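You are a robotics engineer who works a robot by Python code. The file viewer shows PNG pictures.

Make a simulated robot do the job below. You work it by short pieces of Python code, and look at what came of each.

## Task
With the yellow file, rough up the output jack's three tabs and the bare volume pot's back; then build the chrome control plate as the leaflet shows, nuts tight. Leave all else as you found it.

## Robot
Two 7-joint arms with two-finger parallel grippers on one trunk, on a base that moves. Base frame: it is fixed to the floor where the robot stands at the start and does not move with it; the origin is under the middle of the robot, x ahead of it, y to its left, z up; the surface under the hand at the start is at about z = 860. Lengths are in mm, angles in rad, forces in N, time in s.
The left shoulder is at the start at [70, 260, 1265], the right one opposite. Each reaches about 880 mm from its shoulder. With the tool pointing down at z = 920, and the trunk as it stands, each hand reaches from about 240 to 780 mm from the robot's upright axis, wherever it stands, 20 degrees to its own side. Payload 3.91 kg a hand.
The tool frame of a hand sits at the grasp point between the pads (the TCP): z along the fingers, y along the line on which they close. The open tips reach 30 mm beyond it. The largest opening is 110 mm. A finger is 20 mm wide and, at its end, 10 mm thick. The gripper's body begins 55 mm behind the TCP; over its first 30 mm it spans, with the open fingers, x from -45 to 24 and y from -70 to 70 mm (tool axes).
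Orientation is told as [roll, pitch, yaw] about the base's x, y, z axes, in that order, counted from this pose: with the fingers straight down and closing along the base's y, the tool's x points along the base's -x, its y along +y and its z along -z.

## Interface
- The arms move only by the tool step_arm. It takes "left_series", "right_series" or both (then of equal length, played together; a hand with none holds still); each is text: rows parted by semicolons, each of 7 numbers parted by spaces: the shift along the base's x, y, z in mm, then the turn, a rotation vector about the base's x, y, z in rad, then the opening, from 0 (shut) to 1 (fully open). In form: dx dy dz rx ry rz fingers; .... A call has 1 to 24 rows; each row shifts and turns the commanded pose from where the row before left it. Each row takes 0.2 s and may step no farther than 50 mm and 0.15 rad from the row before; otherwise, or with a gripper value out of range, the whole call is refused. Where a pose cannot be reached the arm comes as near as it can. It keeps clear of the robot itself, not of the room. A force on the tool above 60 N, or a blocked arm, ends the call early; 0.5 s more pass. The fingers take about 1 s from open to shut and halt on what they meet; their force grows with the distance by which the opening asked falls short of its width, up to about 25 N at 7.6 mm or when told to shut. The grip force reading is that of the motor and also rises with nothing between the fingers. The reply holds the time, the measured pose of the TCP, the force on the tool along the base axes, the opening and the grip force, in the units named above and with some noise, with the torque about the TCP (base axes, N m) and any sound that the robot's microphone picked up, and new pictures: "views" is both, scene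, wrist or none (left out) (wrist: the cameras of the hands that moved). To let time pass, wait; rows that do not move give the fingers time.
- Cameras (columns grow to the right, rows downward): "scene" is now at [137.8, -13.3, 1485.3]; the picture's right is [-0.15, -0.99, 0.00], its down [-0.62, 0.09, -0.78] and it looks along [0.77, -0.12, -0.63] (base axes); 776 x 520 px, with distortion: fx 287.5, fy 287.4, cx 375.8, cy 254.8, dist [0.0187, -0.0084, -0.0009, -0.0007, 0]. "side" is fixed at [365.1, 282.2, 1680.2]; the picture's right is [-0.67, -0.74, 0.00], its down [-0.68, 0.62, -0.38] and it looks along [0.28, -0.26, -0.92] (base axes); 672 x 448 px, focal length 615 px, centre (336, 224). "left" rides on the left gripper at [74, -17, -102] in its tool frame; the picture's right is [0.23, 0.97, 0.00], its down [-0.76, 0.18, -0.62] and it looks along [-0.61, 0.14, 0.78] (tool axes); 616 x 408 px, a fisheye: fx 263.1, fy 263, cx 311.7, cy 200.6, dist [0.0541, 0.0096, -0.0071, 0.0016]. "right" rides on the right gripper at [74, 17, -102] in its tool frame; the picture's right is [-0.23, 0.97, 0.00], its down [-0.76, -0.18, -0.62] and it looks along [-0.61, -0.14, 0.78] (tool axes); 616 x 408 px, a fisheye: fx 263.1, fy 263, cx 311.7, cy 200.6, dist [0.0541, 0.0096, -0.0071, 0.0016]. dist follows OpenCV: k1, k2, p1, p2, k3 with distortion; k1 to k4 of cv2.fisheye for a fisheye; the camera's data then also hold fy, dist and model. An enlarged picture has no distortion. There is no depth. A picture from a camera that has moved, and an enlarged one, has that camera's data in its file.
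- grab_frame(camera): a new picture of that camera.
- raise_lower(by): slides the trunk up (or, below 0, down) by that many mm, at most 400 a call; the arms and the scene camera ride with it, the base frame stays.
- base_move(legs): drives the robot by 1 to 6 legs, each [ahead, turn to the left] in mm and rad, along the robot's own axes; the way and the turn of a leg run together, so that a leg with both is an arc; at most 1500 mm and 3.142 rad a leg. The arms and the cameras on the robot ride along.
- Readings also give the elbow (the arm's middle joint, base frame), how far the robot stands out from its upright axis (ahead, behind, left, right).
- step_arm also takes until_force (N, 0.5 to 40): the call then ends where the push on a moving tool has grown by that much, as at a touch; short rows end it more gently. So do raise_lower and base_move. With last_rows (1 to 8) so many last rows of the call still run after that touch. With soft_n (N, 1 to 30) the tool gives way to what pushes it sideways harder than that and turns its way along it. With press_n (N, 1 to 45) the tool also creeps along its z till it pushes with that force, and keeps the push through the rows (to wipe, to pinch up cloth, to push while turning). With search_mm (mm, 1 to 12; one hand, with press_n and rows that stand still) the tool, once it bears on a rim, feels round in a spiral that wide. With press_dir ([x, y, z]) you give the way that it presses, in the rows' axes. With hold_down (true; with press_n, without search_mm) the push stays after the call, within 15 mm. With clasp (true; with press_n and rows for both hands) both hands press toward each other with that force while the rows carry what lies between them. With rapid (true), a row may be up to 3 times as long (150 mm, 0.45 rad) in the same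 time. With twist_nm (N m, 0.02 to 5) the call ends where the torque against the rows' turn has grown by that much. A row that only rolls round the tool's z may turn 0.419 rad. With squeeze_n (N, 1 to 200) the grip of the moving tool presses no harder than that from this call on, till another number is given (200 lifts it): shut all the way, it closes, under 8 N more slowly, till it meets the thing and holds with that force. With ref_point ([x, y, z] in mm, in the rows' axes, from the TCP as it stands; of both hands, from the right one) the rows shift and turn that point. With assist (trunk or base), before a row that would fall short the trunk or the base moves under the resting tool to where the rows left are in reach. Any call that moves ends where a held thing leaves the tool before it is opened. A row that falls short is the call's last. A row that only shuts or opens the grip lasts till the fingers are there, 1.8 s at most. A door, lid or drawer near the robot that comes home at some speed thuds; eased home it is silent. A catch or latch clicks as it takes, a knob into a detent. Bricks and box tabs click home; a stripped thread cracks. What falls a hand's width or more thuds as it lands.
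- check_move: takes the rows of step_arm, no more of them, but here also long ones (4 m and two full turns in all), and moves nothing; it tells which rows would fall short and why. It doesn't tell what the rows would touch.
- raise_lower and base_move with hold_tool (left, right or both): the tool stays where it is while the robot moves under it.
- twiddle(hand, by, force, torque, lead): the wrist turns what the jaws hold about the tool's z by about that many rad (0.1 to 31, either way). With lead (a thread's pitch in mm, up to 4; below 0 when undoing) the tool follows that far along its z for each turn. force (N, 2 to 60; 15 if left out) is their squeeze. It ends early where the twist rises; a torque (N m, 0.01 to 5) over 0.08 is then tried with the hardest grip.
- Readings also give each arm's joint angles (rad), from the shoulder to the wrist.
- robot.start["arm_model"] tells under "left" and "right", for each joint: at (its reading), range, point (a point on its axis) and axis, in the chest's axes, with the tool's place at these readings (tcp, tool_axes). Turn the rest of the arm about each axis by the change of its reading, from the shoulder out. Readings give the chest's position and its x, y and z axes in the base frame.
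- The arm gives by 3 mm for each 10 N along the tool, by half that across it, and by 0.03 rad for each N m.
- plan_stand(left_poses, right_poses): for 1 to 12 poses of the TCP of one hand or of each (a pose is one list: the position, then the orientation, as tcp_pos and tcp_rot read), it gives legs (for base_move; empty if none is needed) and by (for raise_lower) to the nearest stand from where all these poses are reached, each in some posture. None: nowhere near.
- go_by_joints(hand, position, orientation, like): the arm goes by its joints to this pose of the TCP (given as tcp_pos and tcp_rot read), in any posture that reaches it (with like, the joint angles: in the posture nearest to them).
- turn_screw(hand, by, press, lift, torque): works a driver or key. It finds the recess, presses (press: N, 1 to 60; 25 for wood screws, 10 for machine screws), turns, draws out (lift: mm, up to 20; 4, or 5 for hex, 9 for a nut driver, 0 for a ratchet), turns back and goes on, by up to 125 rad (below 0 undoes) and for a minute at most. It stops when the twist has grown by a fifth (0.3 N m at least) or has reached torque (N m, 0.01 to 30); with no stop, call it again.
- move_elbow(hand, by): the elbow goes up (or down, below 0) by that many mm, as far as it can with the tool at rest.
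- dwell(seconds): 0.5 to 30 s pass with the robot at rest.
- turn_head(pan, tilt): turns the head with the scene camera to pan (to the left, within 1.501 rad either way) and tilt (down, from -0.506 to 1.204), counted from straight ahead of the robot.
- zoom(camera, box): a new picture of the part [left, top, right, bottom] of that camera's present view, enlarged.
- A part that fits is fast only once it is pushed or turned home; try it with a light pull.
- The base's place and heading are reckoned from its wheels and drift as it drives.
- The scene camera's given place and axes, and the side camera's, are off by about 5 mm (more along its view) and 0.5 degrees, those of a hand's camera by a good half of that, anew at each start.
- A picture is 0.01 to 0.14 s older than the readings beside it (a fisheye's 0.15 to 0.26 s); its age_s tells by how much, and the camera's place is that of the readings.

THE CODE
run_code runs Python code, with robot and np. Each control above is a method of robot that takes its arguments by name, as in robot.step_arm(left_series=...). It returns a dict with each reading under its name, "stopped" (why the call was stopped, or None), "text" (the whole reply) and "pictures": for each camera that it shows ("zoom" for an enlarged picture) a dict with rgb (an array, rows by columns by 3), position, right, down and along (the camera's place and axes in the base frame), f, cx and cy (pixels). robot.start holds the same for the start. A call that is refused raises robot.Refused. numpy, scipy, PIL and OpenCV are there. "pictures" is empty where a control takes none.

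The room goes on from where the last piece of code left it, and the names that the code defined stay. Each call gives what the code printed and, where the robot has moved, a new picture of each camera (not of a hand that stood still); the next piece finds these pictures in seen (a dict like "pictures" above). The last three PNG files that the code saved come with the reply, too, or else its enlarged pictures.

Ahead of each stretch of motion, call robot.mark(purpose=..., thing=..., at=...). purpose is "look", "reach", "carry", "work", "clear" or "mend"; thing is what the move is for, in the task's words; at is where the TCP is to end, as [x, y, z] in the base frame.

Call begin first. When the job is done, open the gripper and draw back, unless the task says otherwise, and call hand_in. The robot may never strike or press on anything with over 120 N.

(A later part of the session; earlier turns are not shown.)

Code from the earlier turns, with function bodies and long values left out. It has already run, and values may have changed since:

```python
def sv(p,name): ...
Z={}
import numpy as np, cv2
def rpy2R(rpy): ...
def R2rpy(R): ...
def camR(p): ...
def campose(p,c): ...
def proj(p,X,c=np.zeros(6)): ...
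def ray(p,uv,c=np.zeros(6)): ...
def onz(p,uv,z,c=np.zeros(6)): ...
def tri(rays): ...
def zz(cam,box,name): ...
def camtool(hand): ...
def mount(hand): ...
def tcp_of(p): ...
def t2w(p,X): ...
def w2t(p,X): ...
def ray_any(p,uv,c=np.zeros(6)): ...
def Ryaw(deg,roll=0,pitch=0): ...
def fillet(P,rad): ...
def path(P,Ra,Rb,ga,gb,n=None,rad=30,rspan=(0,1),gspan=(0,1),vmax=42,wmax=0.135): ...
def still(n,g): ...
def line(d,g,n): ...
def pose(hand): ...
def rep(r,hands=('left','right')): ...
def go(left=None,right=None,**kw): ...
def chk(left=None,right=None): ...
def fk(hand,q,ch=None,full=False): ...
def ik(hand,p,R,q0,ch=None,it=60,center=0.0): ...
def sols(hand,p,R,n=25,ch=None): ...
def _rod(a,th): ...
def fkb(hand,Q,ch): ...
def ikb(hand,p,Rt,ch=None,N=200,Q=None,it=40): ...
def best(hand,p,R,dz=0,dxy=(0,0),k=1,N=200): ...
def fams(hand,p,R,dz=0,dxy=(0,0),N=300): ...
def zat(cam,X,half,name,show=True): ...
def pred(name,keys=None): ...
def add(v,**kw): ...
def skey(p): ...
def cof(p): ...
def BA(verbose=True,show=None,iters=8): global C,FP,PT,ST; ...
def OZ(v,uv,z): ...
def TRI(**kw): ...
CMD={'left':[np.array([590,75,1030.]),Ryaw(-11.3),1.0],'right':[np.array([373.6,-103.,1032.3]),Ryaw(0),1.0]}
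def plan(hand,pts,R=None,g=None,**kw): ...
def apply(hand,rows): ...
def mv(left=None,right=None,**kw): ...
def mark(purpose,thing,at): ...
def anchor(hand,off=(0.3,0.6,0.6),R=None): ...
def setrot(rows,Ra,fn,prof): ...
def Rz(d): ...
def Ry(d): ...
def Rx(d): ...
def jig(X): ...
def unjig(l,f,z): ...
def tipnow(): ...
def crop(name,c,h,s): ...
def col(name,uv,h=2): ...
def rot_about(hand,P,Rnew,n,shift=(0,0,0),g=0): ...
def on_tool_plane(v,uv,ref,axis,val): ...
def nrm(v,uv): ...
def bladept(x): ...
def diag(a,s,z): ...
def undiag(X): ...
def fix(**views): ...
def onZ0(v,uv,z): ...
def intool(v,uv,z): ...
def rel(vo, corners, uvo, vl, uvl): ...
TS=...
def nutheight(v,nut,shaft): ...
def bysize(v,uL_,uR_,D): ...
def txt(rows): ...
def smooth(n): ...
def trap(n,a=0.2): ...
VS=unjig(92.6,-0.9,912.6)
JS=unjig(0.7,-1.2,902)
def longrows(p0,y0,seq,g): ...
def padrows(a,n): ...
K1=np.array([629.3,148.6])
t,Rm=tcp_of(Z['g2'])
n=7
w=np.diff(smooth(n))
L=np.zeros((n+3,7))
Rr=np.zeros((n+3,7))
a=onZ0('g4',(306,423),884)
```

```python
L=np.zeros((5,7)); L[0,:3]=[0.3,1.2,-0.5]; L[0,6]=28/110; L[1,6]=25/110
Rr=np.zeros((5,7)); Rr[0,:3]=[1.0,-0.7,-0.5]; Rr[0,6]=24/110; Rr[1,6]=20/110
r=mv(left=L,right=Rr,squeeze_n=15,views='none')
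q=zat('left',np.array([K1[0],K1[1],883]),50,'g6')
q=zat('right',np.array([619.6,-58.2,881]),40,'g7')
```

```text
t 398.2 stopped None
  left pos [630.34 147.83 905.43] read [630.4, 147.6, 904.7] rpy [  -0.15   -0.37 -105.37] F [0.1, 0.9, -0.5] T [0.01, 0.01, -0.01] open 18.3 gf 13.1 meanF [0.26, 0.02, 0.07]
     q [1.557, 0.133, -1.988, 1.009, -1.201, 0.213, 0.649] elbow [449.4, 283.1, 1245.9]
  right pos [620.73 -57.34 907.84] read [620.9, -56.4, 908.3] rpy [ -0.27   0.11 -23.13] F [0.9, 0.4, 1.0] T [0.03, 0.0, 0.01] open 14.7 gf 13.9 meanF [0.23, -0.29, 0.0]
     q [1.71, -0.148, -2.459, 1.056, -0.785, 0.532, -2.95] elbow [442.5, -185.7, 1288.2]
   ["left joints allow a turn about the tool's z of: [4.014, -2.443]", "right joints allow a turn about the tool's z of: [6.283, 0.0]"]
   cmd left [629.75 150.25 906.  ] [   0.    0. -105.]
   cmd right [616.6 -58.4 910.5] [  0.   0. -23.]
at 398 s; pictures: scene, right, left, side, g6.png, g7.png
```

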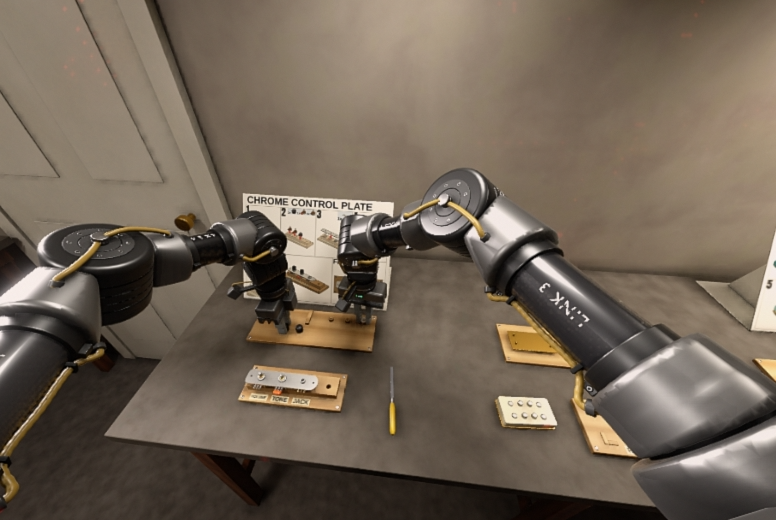

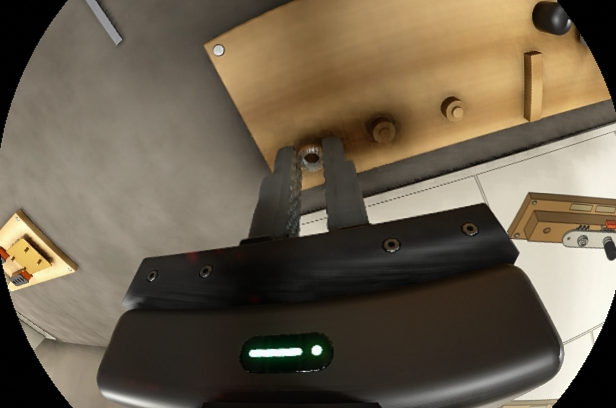

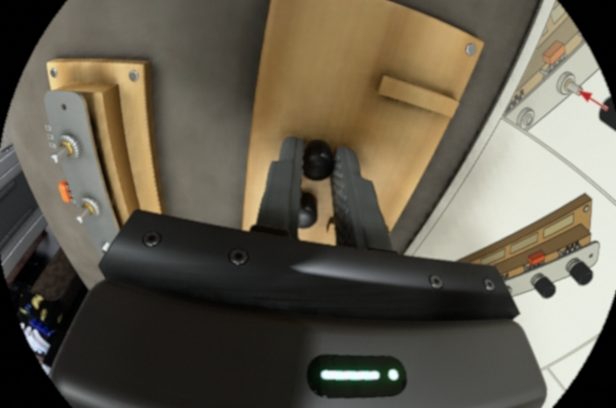

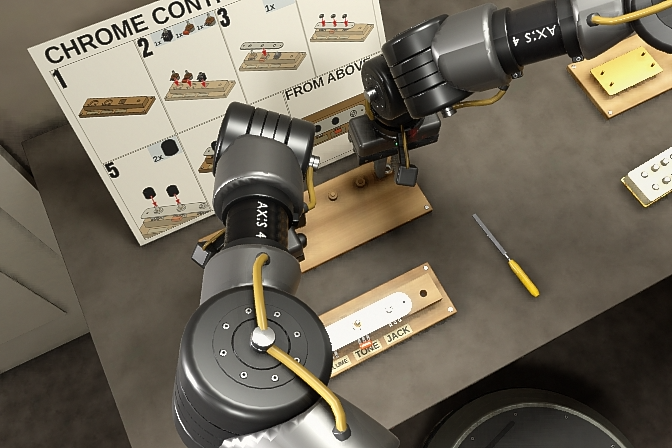

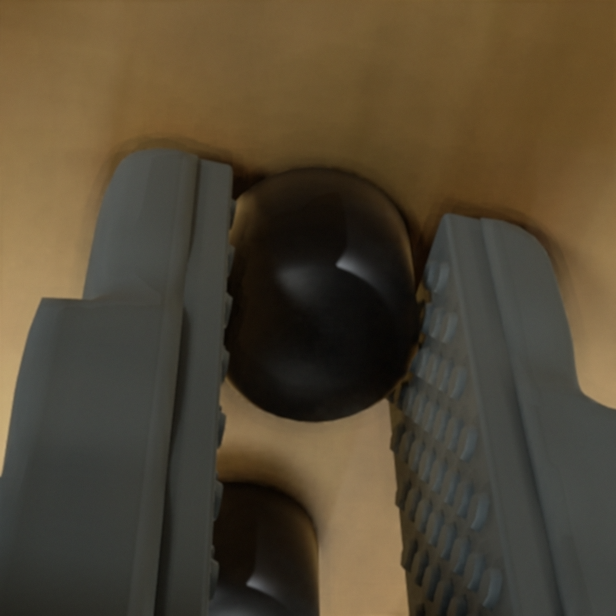

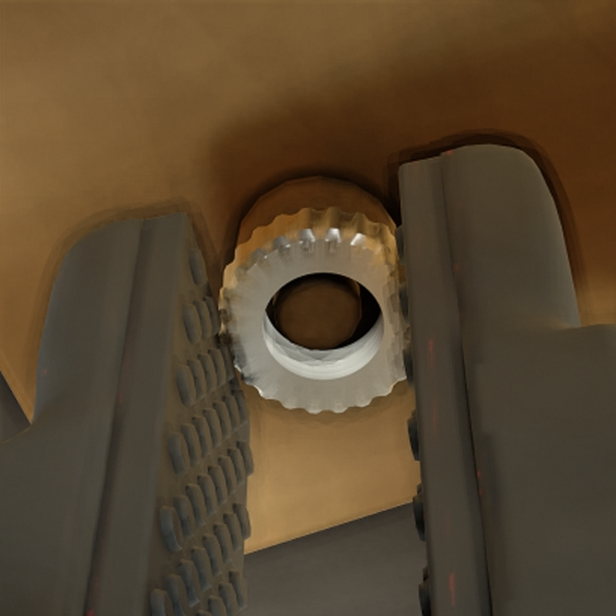

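```python
print(intool('g7',(323,326),26.5))
J1=onZ0('g3',(588,282),902); print(J1, onZ0('g3',(178,211),912.6), onZ0('g3',(380,229),912.6), VS, TS, JS)
CMD['right']=[np.array([620.8,-57.1,908.0]),Ryaw(-23),0.0]
p=CMD['right'][0]; Jt=np.array([465.0,91.5])
rows=plan('right',[[p[0],p[1],942],[Jt[0]+16,Jt[1]-16,955],[Jt[0],Jt[1],938]],R=Ryaw(-28),g=0.0,n=13,rad=18)
rows[:,6]=0
rows=np.vstack([rows,still(3,0.0)])
c=robot.check_move(right_series=txt(rows))['text']; print(c)
if 'every row' in c:
    mark('carry','nut for the output jack',[Jt[0],Jt[1],929])
    r=mv(right=rows,views='none')
    q=zat('right',np.array([Jt[0],Jt[1],905]),40,'h1')
    q=zat('left',np.array([Jt[0],Jt[1],905]),30,'h2')
    q=zat('side',np.array([Jt[0],Jt[1],905]),30,'h3')
```

```text
[-0.16  0.09 26.5 ]
[464.21  91.3  902.  ] [488.35 179.81 912.6 ] [477.39 135.22 912.6 ] [489.07 180.44 912.6 ] [477.38 135.64 912.5 ] [465.58  91.6  902.  ]
every row is in reach
t 401.7 stopped None
  right pos [464.93  92.32 938.21] read [465.1, 93.0, 939.2] rpy [ -0.06   0.01 -27.97] F [0.2, -0.3, 0.4] T [-0.01, 0.0, 0.01] open 14.7 gf 14.3 meanF [0.03, -0.08, 0.02]
     q [1.766, -0.325, -2.119, 1.408, -0.993, 0.276, -2.463] elbow [415.6, -117.3, 1317.7]
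   ["right joints allow a turn about the tool's z of: [5.585, -0.698]"]
   cmd right [465.   91.5 938. ] [  0.   0. -28.]
at 402 s; pictures: scene, right, side, h1.png, h2.png, h3.png
```

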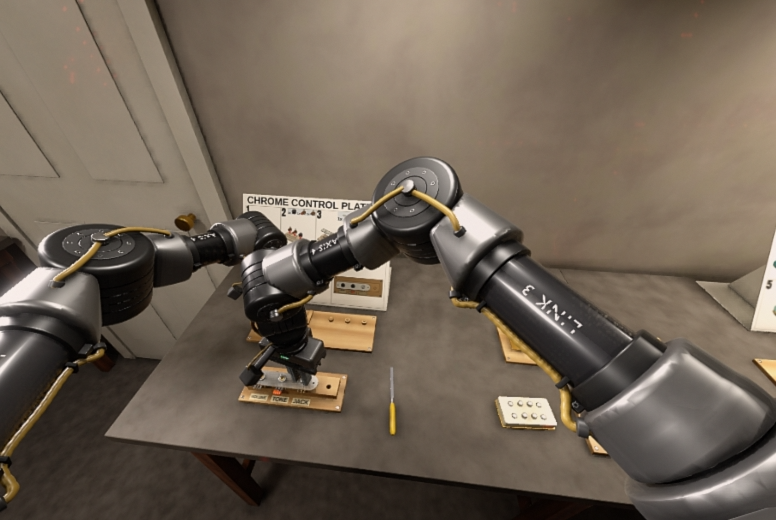

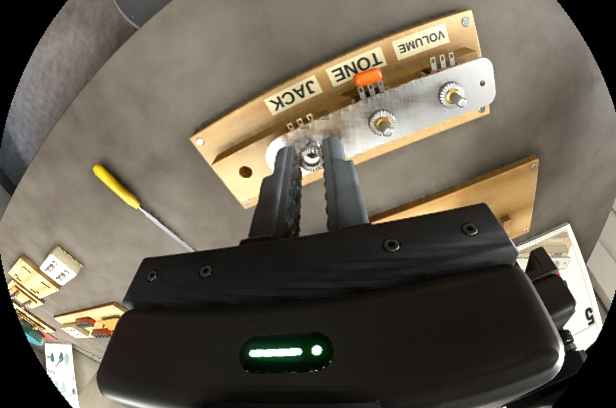

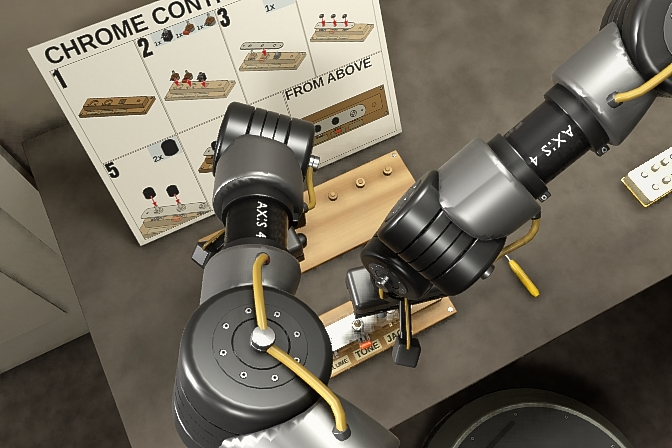

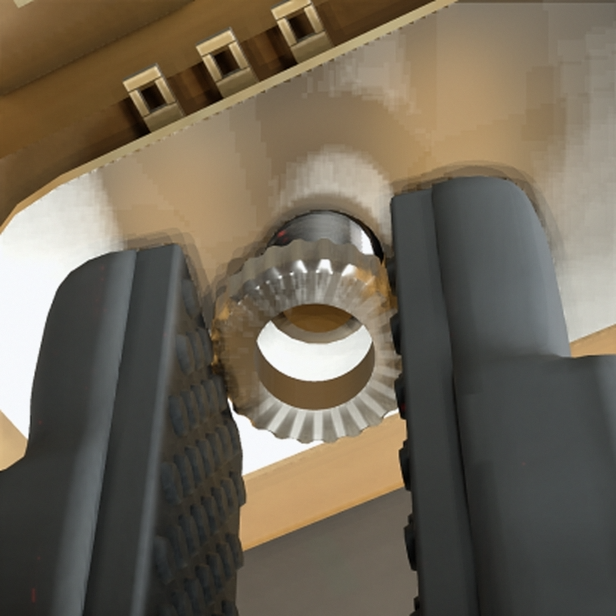

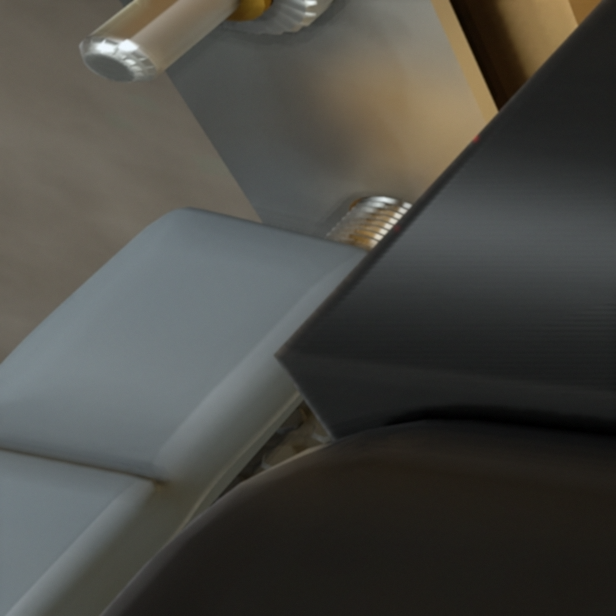

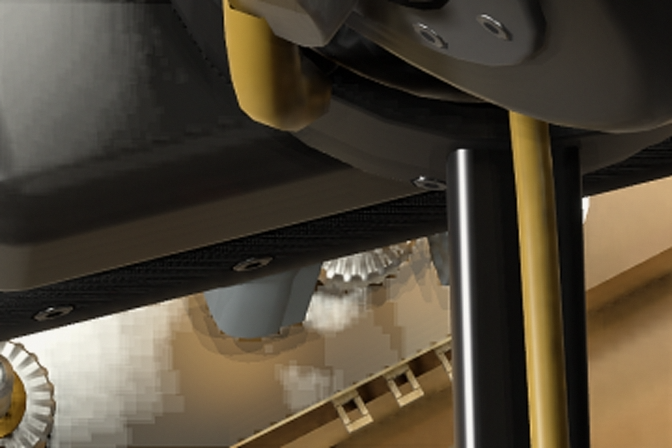

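```python
nt=intool('h1',(316,357),26.5); print('nut',nt, t2w(Z['h1'],nt))
for z in (901,902):
    e=w2t(Z['h1'],onZ0('h1',(320,343),z))[0]; print('far edge',e,'centre',e[:2]+4.6*np.array([0.975,0.22]))
e=w2t(Z['h1'],onZ0('h1',(323,211),895.8))[0]; print('near base',e,'centre',e[:2]-4.75*np.array([0.975,0.22]))
print(w2t(Z['h1'],onZ0('h1',(320,296),902)))
print(tcp_of(Z['h1']))
```

```text
nut [-0.18  0.14 26.5 ] [[465.13  92.34 911.71]]
far edge [-4.92 -0.55 37.21] centre [-0.44  0.46]
far edge [-4.38 -0.43 36.21] centre [0.11 0.58]
near base [ 4.16  1.81 42.41] centre [-0.47  0.76]
[[-0.16  0.53 36.21]]
(array([464.93,  92.32, 938.21]), array([[-0.88,  0.47, -0.  ],
       [ 0.47,  0.88, -0.  ],
       [ 0.  , -0.  , -1.  ]]))
at 402 s; pictures: none, as the robot has not moved
```

```python
rows=np.zeros((10,7))
rows[0,:3]=[0.2,0.2,-1.0]; rows[1,:3]=[0.1,0.1,-1.5]; rows[2:4,2]=-1.5; rows[4:10,2]=-0.9
r=mv(right=rows,until_force=3,views='none')
q=zat('right',np.array([Jt[0],Jt[1],903]),40,'h4')
```

```text
t 404.5 stopped stopped in row 10 (right hand): the force on the tool changed by as much as was asked; the commanded pose now lies on the row's line, as far along as the tool got
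  right pos [465.4   91.76 930.26] read [464.1, 92.5, 929.4] rpy [ -0.1    0.05 -28.  ] F [-0.6, -0.3, 0.7] T [-0.01, 0.01, 0.01] open 14.7 gf 14.4 meanF None
     q [1.749, -0.328, -2.133, 1.396, -0.984, 0.267, -2.468] elbow [416.2, -114.7, 1310.9]
   ["right joints allow a turn about the tool's z of: [5.585, -0.698]", "stopped in row 10 (right hand): the force on the tool changed by as much as was asked; the commanded pose now lies on the row's line, as far along as the tool got"]
   cmd right [465.3  91.8 927.1] [  0.   0. -28.]
at 404 s; pictures: scene, right, side, h4.png
```

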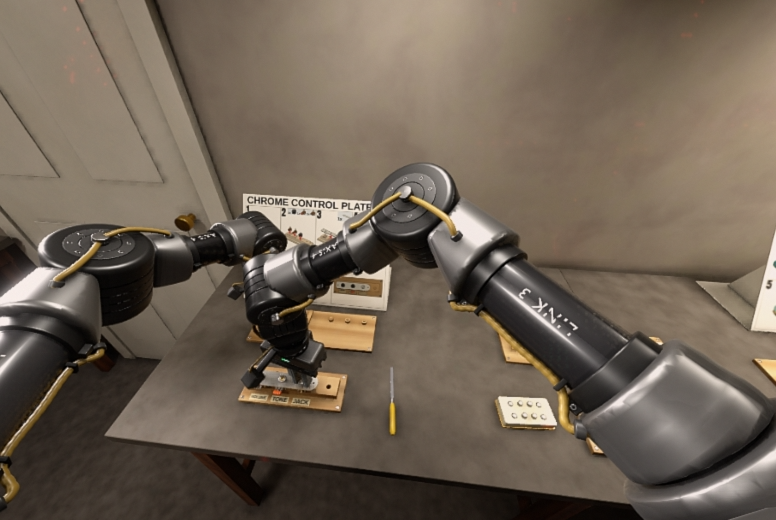

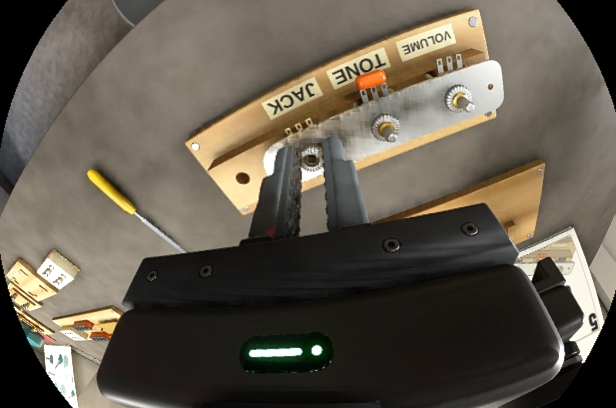

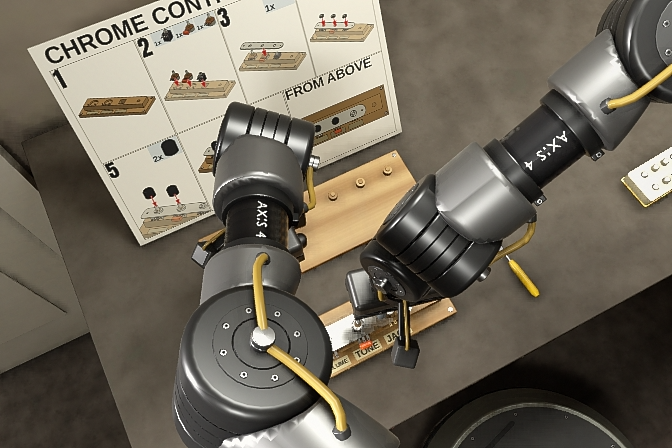

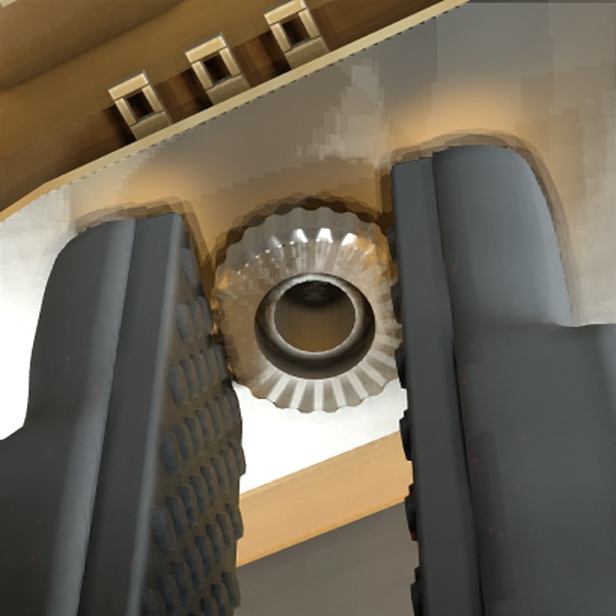

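```python
rows=np.zeros((13,7)); rows[:,5]=-0.40
c=robot.check_move(right_series=txt(rows))['text']; print(c)
if 'every row' in c:
    mark('work','nut on the output jack',[465.2,91.8,927])
    r=mv(right=rows,press_n=3,twist_nm=0.15,views='none')
    q=zat('right',np.array([Jt[0],Jt[1],903]),40,'h5')
```

```text
every row is in reach
t 407.7 stopped None
  right pos [463.74  91.95 927.34] read [464.1, 91.1, 928.3] rpy [-0.08  0.07 34.01] F [1.1, -0.5, 1.8] T [-0.02, -0.06, 0.04] open 14.8 gf 14.3 meanF None
     q [1.452, -0.248, -1.658, 1.253, -1.482, -0.091, 2.48] elbow [428.0, -138.3, 1221.1]
   ["right joints allow a turn about the tool's z of: [0.524, -5.76]"]
   cmd right [465.3  91.8 927.1] [ 0.    0.   34.06]
at 408 s; pictures: scene, right, side, h5.png
```

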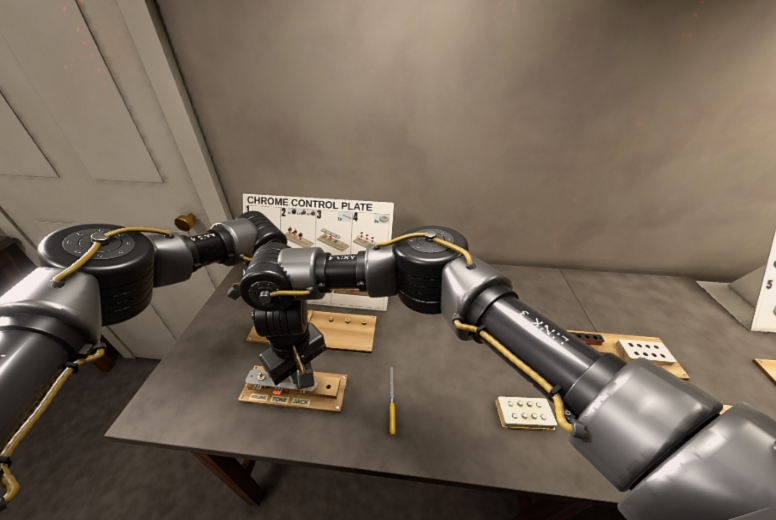

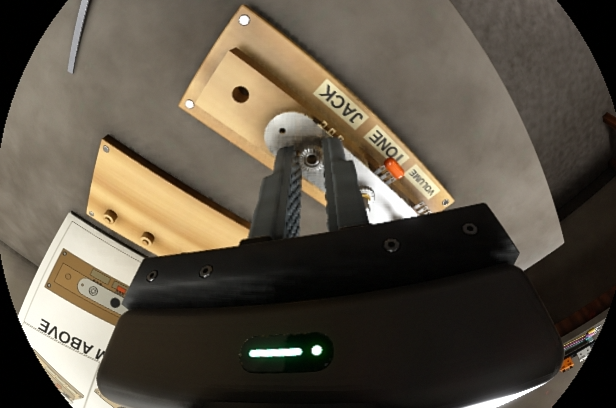

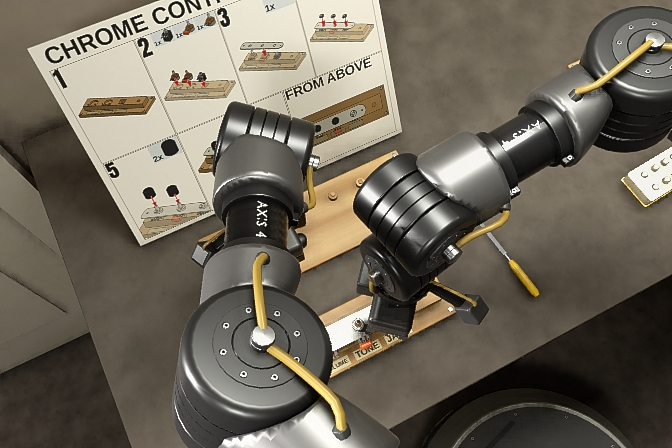

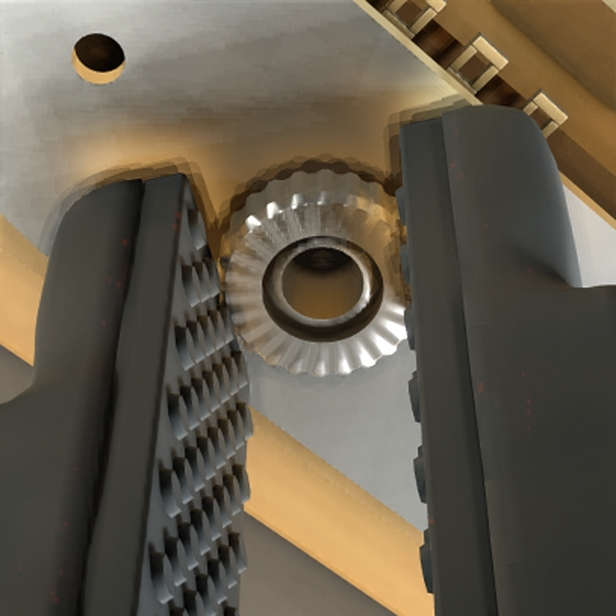

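```python
r=robot.twiddle(hand='right',by=26,force=18,torque=0.3,lead=0.25)
print(r['text'])
print(pose('right'))
q=zat('right',np.array([Jt[0],Jt[1],901]),36,'h6')
```

```text
clock: 468.5
left_tcp_pos: [630.4, 147.6, 904.7]
left_tcp_rot: [-0.002, -0.005, -1.84]
left_force: [0.0, -0.2, 0.6]
left_mean force: [-0.04, 0.07, -0.13]
left_ft_torque: [0.01, 0.04, -0.01]
left_opening: 18.3
left_gripper_force: 13.6
left_joint angles: [1.555, 0.133, -1.99, 1.007, -1.201, 0.213, 0.649]
left_elbow: [449.1, 282.1, 1244.9]
right_tcp_pos: [464.5, 92.2, 927.7]
right_tcp_rot: [-0.016, 0.0, 0.416]
right_force: [-0.6, -0.2, 0.6]
right_mean force: [0.19, 0.25, 0.27]
right_ft_torque: [0.04, 0.02, -0.02]
right_opening: 24.7
right_gripper_force: 0.0
right_joint angles: [1.459, -0.26, -1.676, 1.243, -1.478, -0.086, 2.658]
right_elbow: [424.3, -130.6, 1222.3]
trunk travel left (down, up): [-775.0, 165.0]
robot x, y, heading: [1.2, 0.5, -0.002]
stands out: [691.0, 284.0, 365.0, 330.0]
chest position: [0.6, 0.2, 1265.4]
chest axes: [[1.0, -0.0001, -0.0002], [0.0001, 1.0, -0.0001], [0.0002, 0.0001, 1.0]]
head pan, tilt: [-0.152, 0.675]
fingers rolled: 19.024
strokes: 7
(array([465.74,  92.42, 927.75]), array([[-0.91, -0.41,  0.01],
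       [-0.41,  0.91, -0.01],
       [-0.  , -0.02, -1.  ]]))
at 469 s; pictures: scene, right, side, h6.png
```

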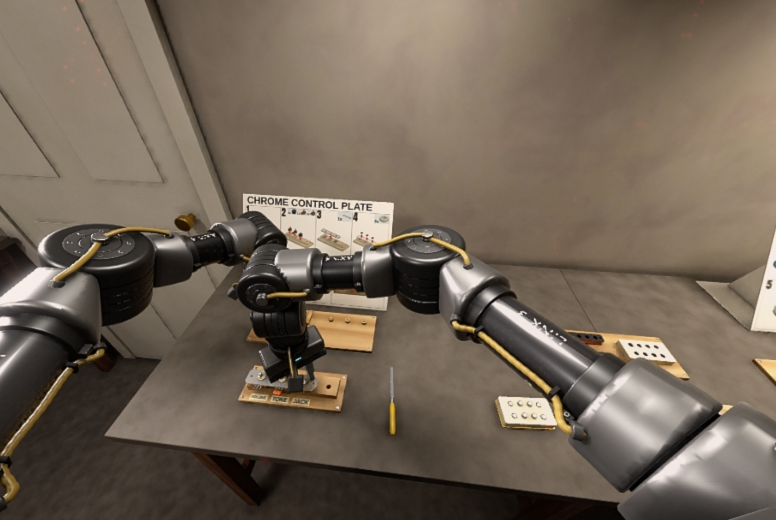

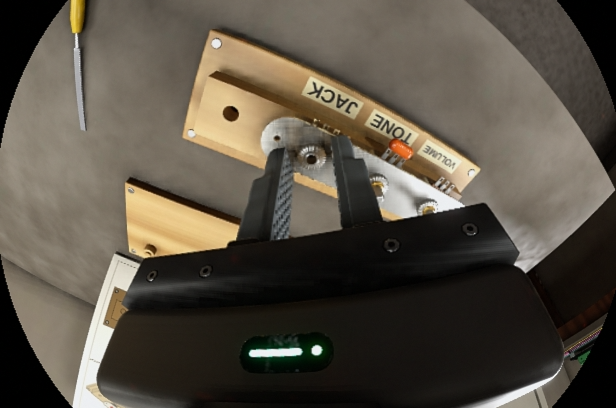

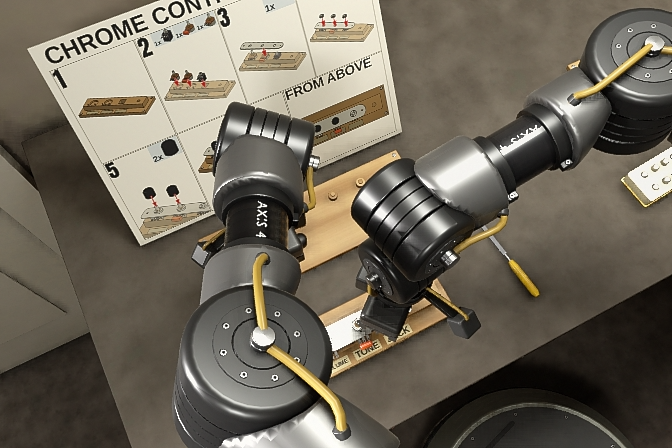

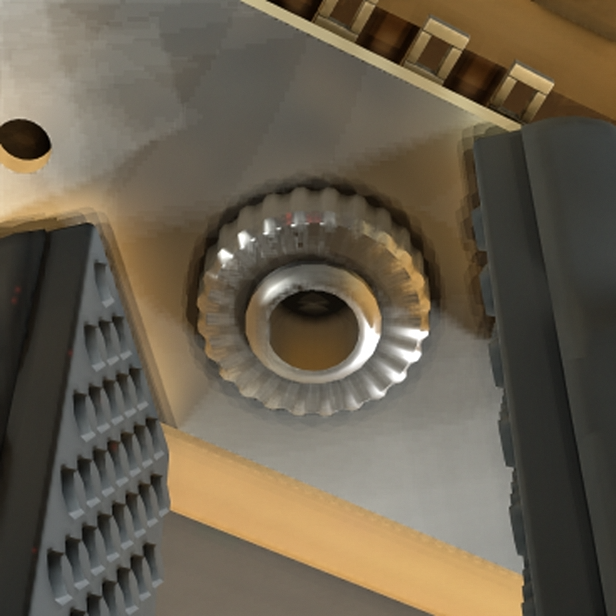

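```python
p,Rm=pose('right'); z=Rm[:,2]; cv=np.cross(z,[0,0,-1.0])*0.7; print(cv)
r=robot.step_arm(right_series='0 0 -1.0 %.4f %.4f 0 %.4f'%(cv[0],cv[1],25/110),ref_point=[float(v) for v in z*28],views='none')
print(r['right_tcp_pos'],r['right_tcp_rot'],r['right_force'])
if r['right_force'][2]<2.5:
    r=robot.twiddle(hand='right',by=15,force=20,torque=0.3,lead=0.15)
    print(r['text'])
    print(pose('right'))
    q=zat('right',np.array([Jt[0],Jt[1],901]),36,'h7')
```

```text
[0.01 0.   0.  ]
[465.6, 91.3, 927.0] [-0.003, 0.001, 0.416] [-0.7, 0.4, 0.6]
clock: 522.4
left_tcp_pos: [630.4, 147.7, 904.7]
left_tcp_rot: [-0.003, -0.006, -1.837]
left_force: [-1.2, 0.0, -0.5]
left_mean force: [0.0, 0.09, 0.1]
left_ft_torque: [-0.03, -0.01, 0.0]
left_opening: 18.3
left_gripper_force: 13.3
left_joint angles: [1.552, 0.131, -1.99, 1.004, -1.197, 0.211, 0.648]
left_elbow: [449.1, 282.1, 1244.9]
right_tcp_pos: [464.7, 91.5, 927.9]
right_tcp_rot: [0.011, 0.011, 1.132]
right_force: [1.3, 0.4, 0.0]
right_mean force: [-0.29, 0.05, 0.38]
right_ft_torque: [-0.02, 0.01, -0.04]
right_opening: 24.7
right_gripper_force: 0.1
right_joint angles: [1.447, -0.251, -1.662, 1.227, -1.48, -0.079, 1.92]
right_elbow: [425.7, -134.6, 1221.8]
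trunk travel left (down, up): [-777.0, 163.0]
robot x, y, heading: [1.2, 0.5, -0.002]
stands out: [691.0, 284.0, 365.0, 329.0]
chest position: [-0.5, 0.3, 1268.3]
chest axes: [[1.0, 0.0, -0.0002], [0.0, 1.0, -0.0001], [0.0002, 0.0001, 1.0]]
head pan, tilt: [-0.152, 0.675]
fingers rolled: 14.992
strokes: 6
(array([465.71,  91.12, 928.04]), array([[-0.43, -0.9 , -0.02],
       [-0.9 ,  0.43, -0.  ],
       [ 0.01,  0.01, -1.  ]]))
at 522 s; pictures: scene, right, side, h7.png
```

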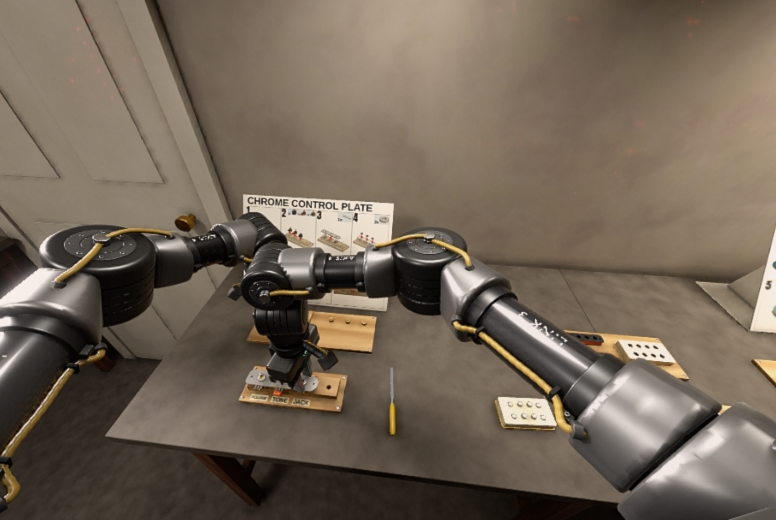

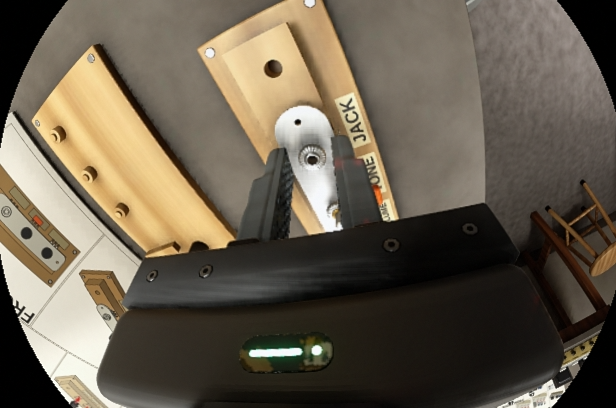

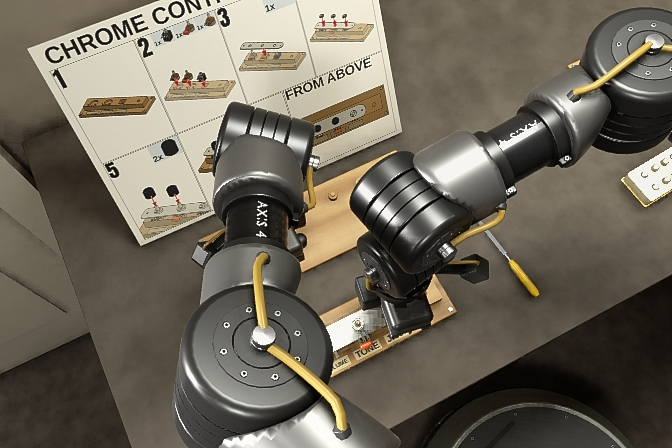

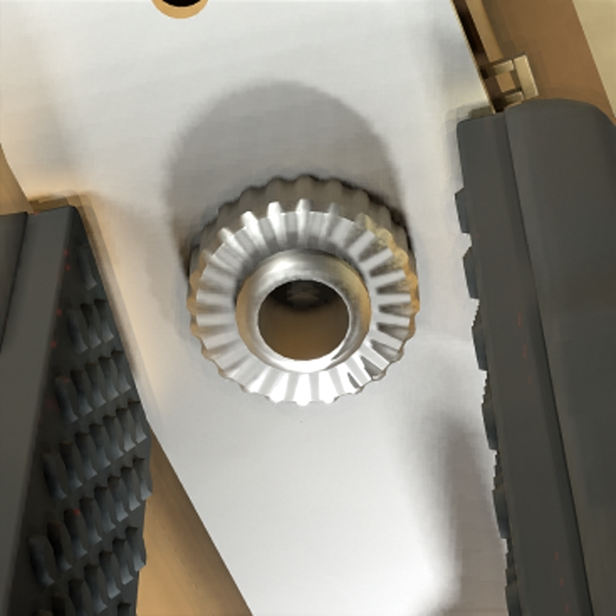

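```python
p,Rm=pose('right'); z=Rm[:,2]; cv=np.cross(z,[0,0,-1.0])*0.8; print(cv)
print(bysize('h7',(188,303),(419,303),16), intool('h7',(303,303),28.5))
rows=np.zeros((8,7)); rows[:,6]=25/110
rows[0,3:6]=cv/2; rows[1,3:6]=cv/2
rows[0:7,2]=-0.6
r=robot.step_arm(right_series=txt(rows),until_force=1.5,ref_point=[float(v) for v in z*28],views='none')
print(r['stopped'],r['right_tcp_pos'],r['right_tcp_rot'],r['right_force'])
print(pose('right'))
q=zat('right',np.array([Jt[0],Jt[1],901]),36,'h8')
print(bysize('h8',(188,303),(419,303),16))
```

```text
[ 0.   -0.01  0.  ]
(array([464.71,  90.97, 900.46]), array([ 0.28,  0.51, 27.59]), np.float64(153.03863420766447)) [-0.22  0.37 28.5 ]
stopped in row 7 (right hand): the force on the tool changed by as much as was asked; the commanded pose now lies on the row's line, as far along as the tool got [466.0, 90.0, 926.4] [-0.003, -0.002, 1.131] [-0.2, -0.3, 0.6]
(array([465.65,  91.72, 926.57]), array([[-0.43, -0.9 ,  0.  ],
       [-0.9 ,  0.43, -0.  ],
       [-0.  , -0.  , -1.  ]]))
(array([465.18,  91.68, 898.98]), array([ 0.28,  0.51, 27.59]), np.float64(153.0386342076629))
at 524 s; pictures: scene, side, h8.png
```

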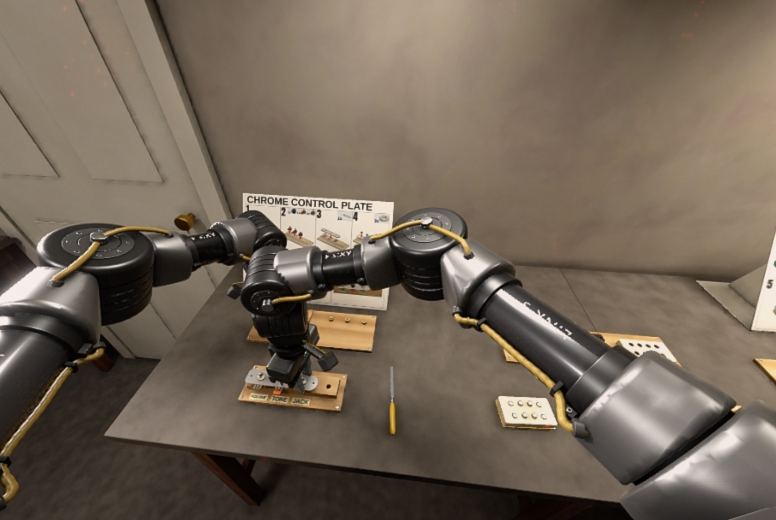

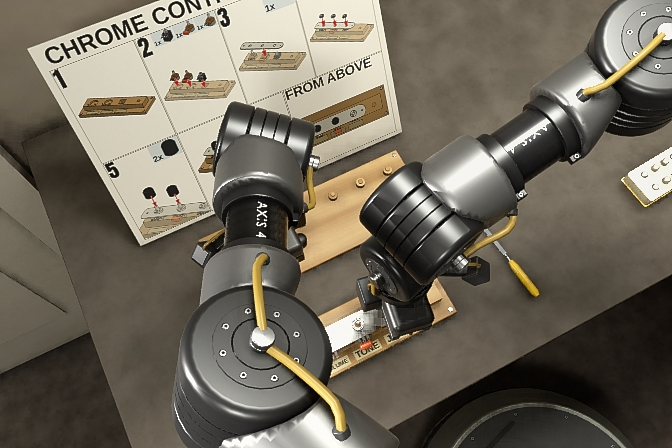

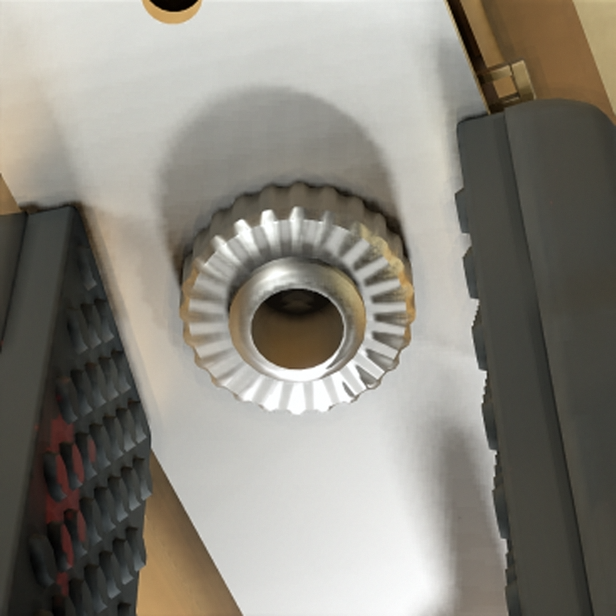

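```python
r=robot.twiddle(hand='right',by=6,force=22,torque=0.3,lead=0.1)
print(r['text'])
print(pose('right'))
q=zat('right',np.array([Jt[0],Jt[1],901]),36,'h9')
```

```text
clock: 548.7
left_tcp_pos: [630.4, 147.7, 904.7]
left_tcp_rot: [-0.001, -0.005, -1.837]
left_force: [1.1, 0.3, -0.9]
left_mean force: [-0.11, -0.08, 0.09]
left_ft_torque: [-0.02, 0.01, -0.01]
left_opening: 18.3
left_gripper_force: 13.7
left_joint angles: [1.557, 0.133, -1.988, 1.009, -1.203, 0.213, 0.649]
left_elbow: [449.7, 279.2, 1245.0]
right_tcp_pos: [465.4, 90.2, 928.0]
right_tcp_rot: [-0.002, 0.008, 1.419]
right_force: [-0.5, 0.7, 0.0]
right_mean force: [-0.22, -0.18, 0.01]
right_ft_torque: [0.03, 0.0, 0.02]
right_opening: 24.7
right_gripper_force: 0.2
right_joint angles: [1.478, -0.253, -1.703, 1.258, -1.447, -0.051, 1.667]
right_elbow: [428.8, -137.1, 1225.0]
trunk travel left (down, up): [-774.0, 166.0]
robot x, y, heading: [1.2, 0.5, -0.002]
stands out: [691.0, 284.0, 365.0, 329.0]
chest position: [-0.3, 0.2, 1263.6]
chest axes: [[1.0, 0.0, -0.0002], [0.0, 1.0, -0.0001], [0.0002, 0.0001, 1.0]]
head pan, tilt: [-0.152, 0.675]
fingers rolled: 6.004
strokes: 3
(array([465.63,  90.04, 925.53]), array([[-0.15, -0.99, -0.  ],
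       [-0.99,  0.15, -0.01],
       [ 0.01,  0.  , -1.  ]]))
at 549 s; pictures: scene, right, side, h9.png
```

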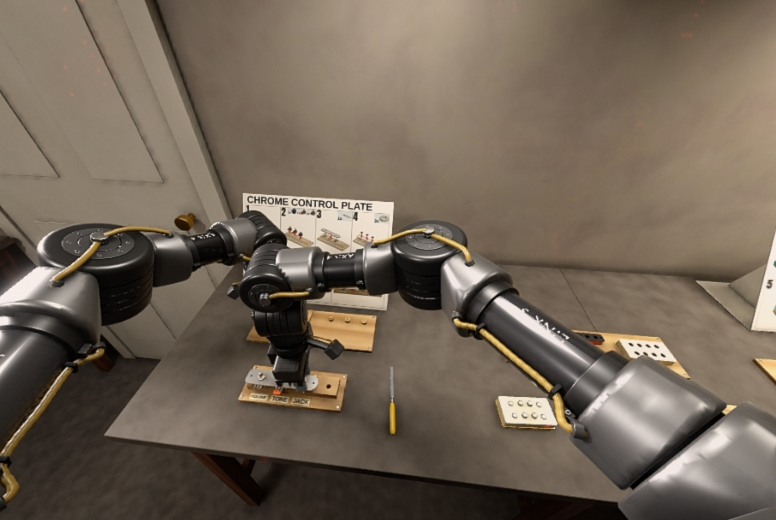

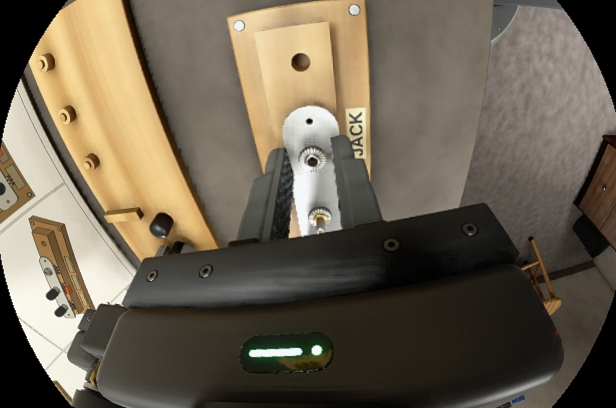

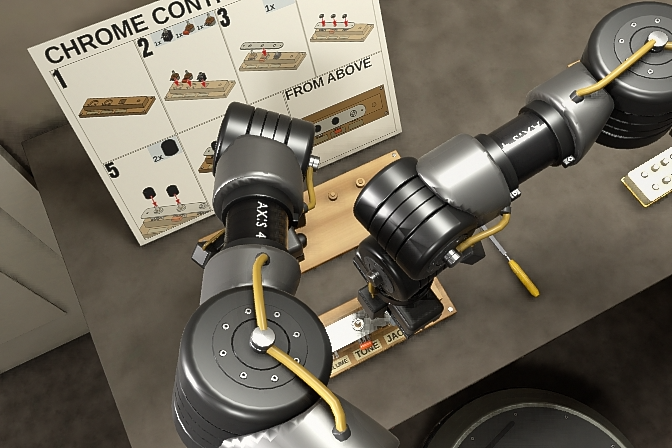

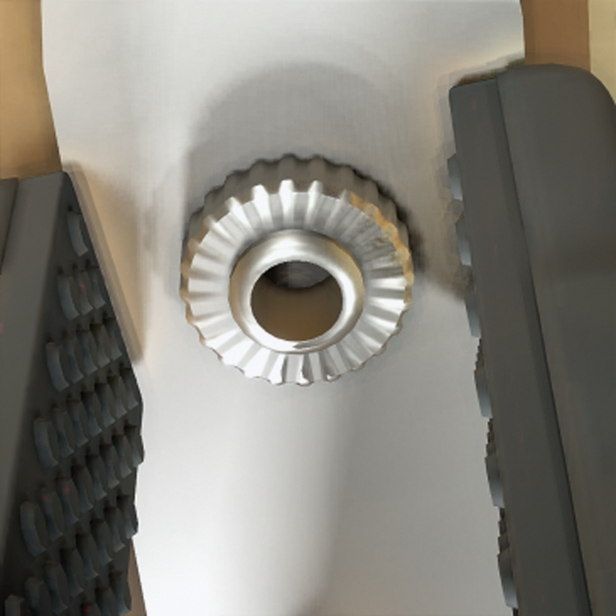

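```python
CMD['right']=[np.array([465.5,90.5,926.5]),Ryaw(81.3),25/110]
r=mv(right=still(3,0.0),squeeze_n=200,views='none')
q=zat('right',np.array([Jt[0],Jt[1],901]),36,'i1')
rows=np.zeros((8,7)); rows[:,5]=-0.03
r=mv(right=rows,twist_nm=0.3,views='none')
T=[r['right_ft_torque']]
for i in range(2):
    r=robot.dwell(seconds=0.5); T.append(r['right_ft_torque'])
print(T)
q=zat('right',np.array([Jt[0],Jt[1],901]),36,'i2')
```

```text
t 549.7 stopped None
  right pos [465.58  90.11 925.5 ] read [465.4, 90.3, 928.0] rpy [ 0.05  0.53 81.29] F [-0.6, -0.2, -0.1] T [0.0, 0.03, 0.03] open 14.7 gf 24.7 meanF [-0.59, 0.22, 0.09]
     q [1.478, -0.253, -1.705, 1.258, -1.447, -0.051, 1.665] elbow [428.8, -137.1, 1225.0]
   ["right joints allow a turn about the tool's z of: [1.222, -5.061]"]
   cmd right [465.5  90.5 926.5] [ 0.   0.  81.3]
t 552.2 stopped None
  right pos [465.78  91.33 926.79] read [465.2, 90.7, 927.7] rpy [ 0.11  0.52 67.68] F [-1.1, -0.7, -0.2] T [0.0, -0.02, 0.02] open 15.0 gf 25.1 meanF None
     q [1.609, -0.269, -1.874, 1.326, -1.281, 0.115, 1.995] elbow [425.4, -132.0, 1256.7]
   ["right joints allow a turn about the tool's z of: [1.047, -5.236]"]
   cmd right [465.5  90.5 926.5] [ 0.    0.   67.55]
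[[0.0, -0.02, 0.02], [0.01, -0.01, 0.05], [-0.01, -0.01, 0.05]]
at 553 s; pictures: scene, right, side, i1.png, i2.png
```

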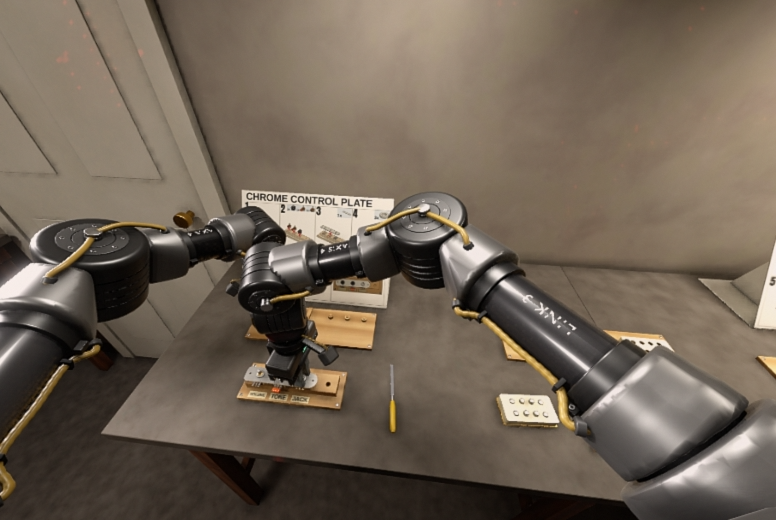

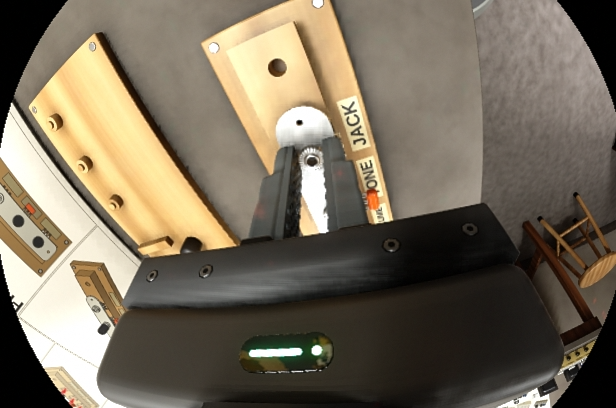

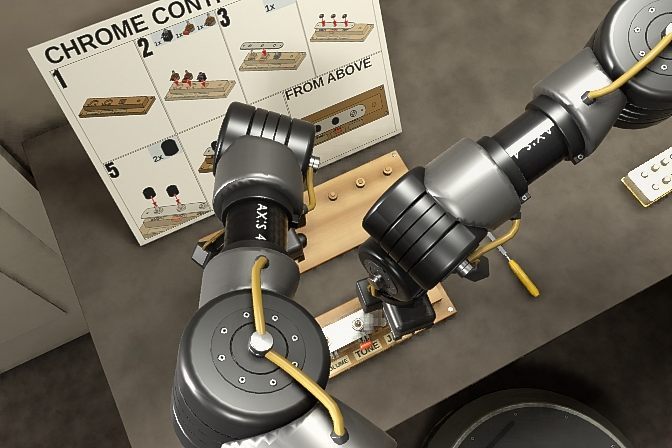

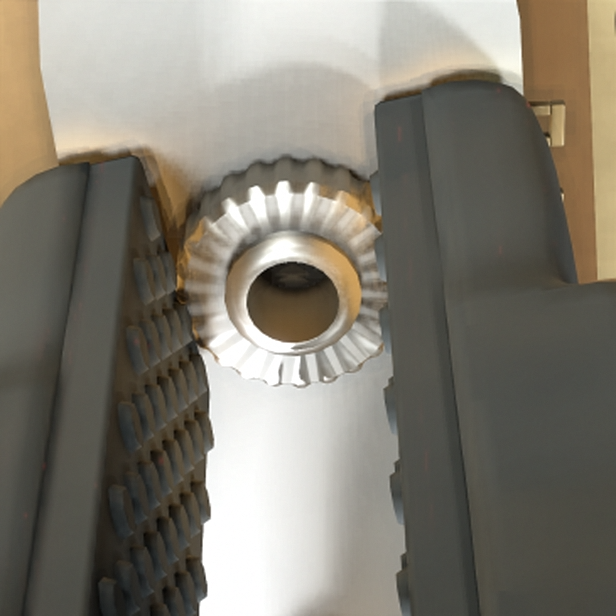

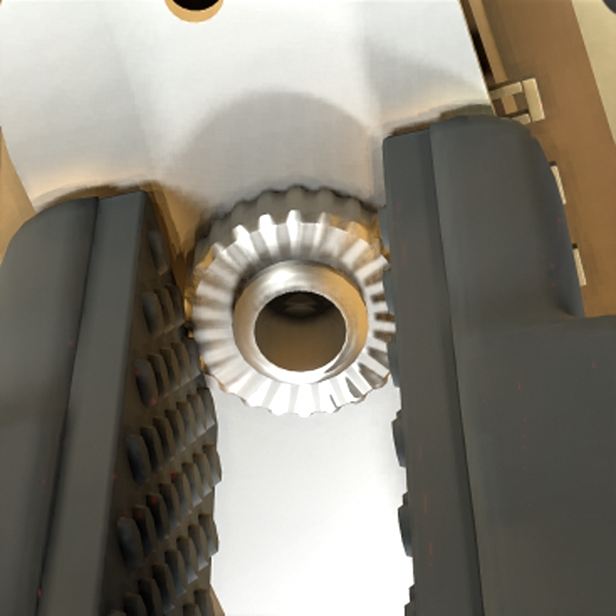

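```python
rows=np.zeros((5,7)); rows[:,5]=-0.026
r=mv(right=rows,twist_nm=0.10,views='none')
print(r['text'][-400:])
q=zat('right',np.array([Jt[0],Jt[1],901]),36,'i3')
```

```text
t 554.5 stopped None
  right pos [465.5   89.88 926.04] read [464.0, 91.0, 926.4] rpy [-0.1  0.3 60.5] F [-0.2, 0.4, 0.0] T [0.04, 0.09, 0.05] open 14.5 gf 25.1 meanF None
     q [1.635, -0.272, -1.909, 1.349, -1.241, 0.138, 2.147] elbow [426.2, -126.6, 1265.1]
   ["right joints allow a turn about the tool's z of: [0.873, -5.411]"]
   cmd right [465.5  90.5 926.5] [ 0.   0.  60.1]
349, -1.241, 0.138, 2.147]
right_elbow: [426.2, -126.6, 1265.1]
right joints allow a turn about the tool's z of: [0.873, -5.411]
trunk travel left (down, up): [-764.0, 176.0]
robot x, y, heading: [1.2, 0.5, -0.002]
stands out: [691.0, 284.0, 368.0, 330.0]
chest position: [1.2, 1.6, 1252.6]
chest axes: [[1.0, 0.0, -0.0002], [0.0, 1.0, -0.0002], [0.0002, 0.0002, 1.0]]
head pan, tilt: [-0.152, 0.675]
at 555 s; pictures: scene, right, side, i3.png
```

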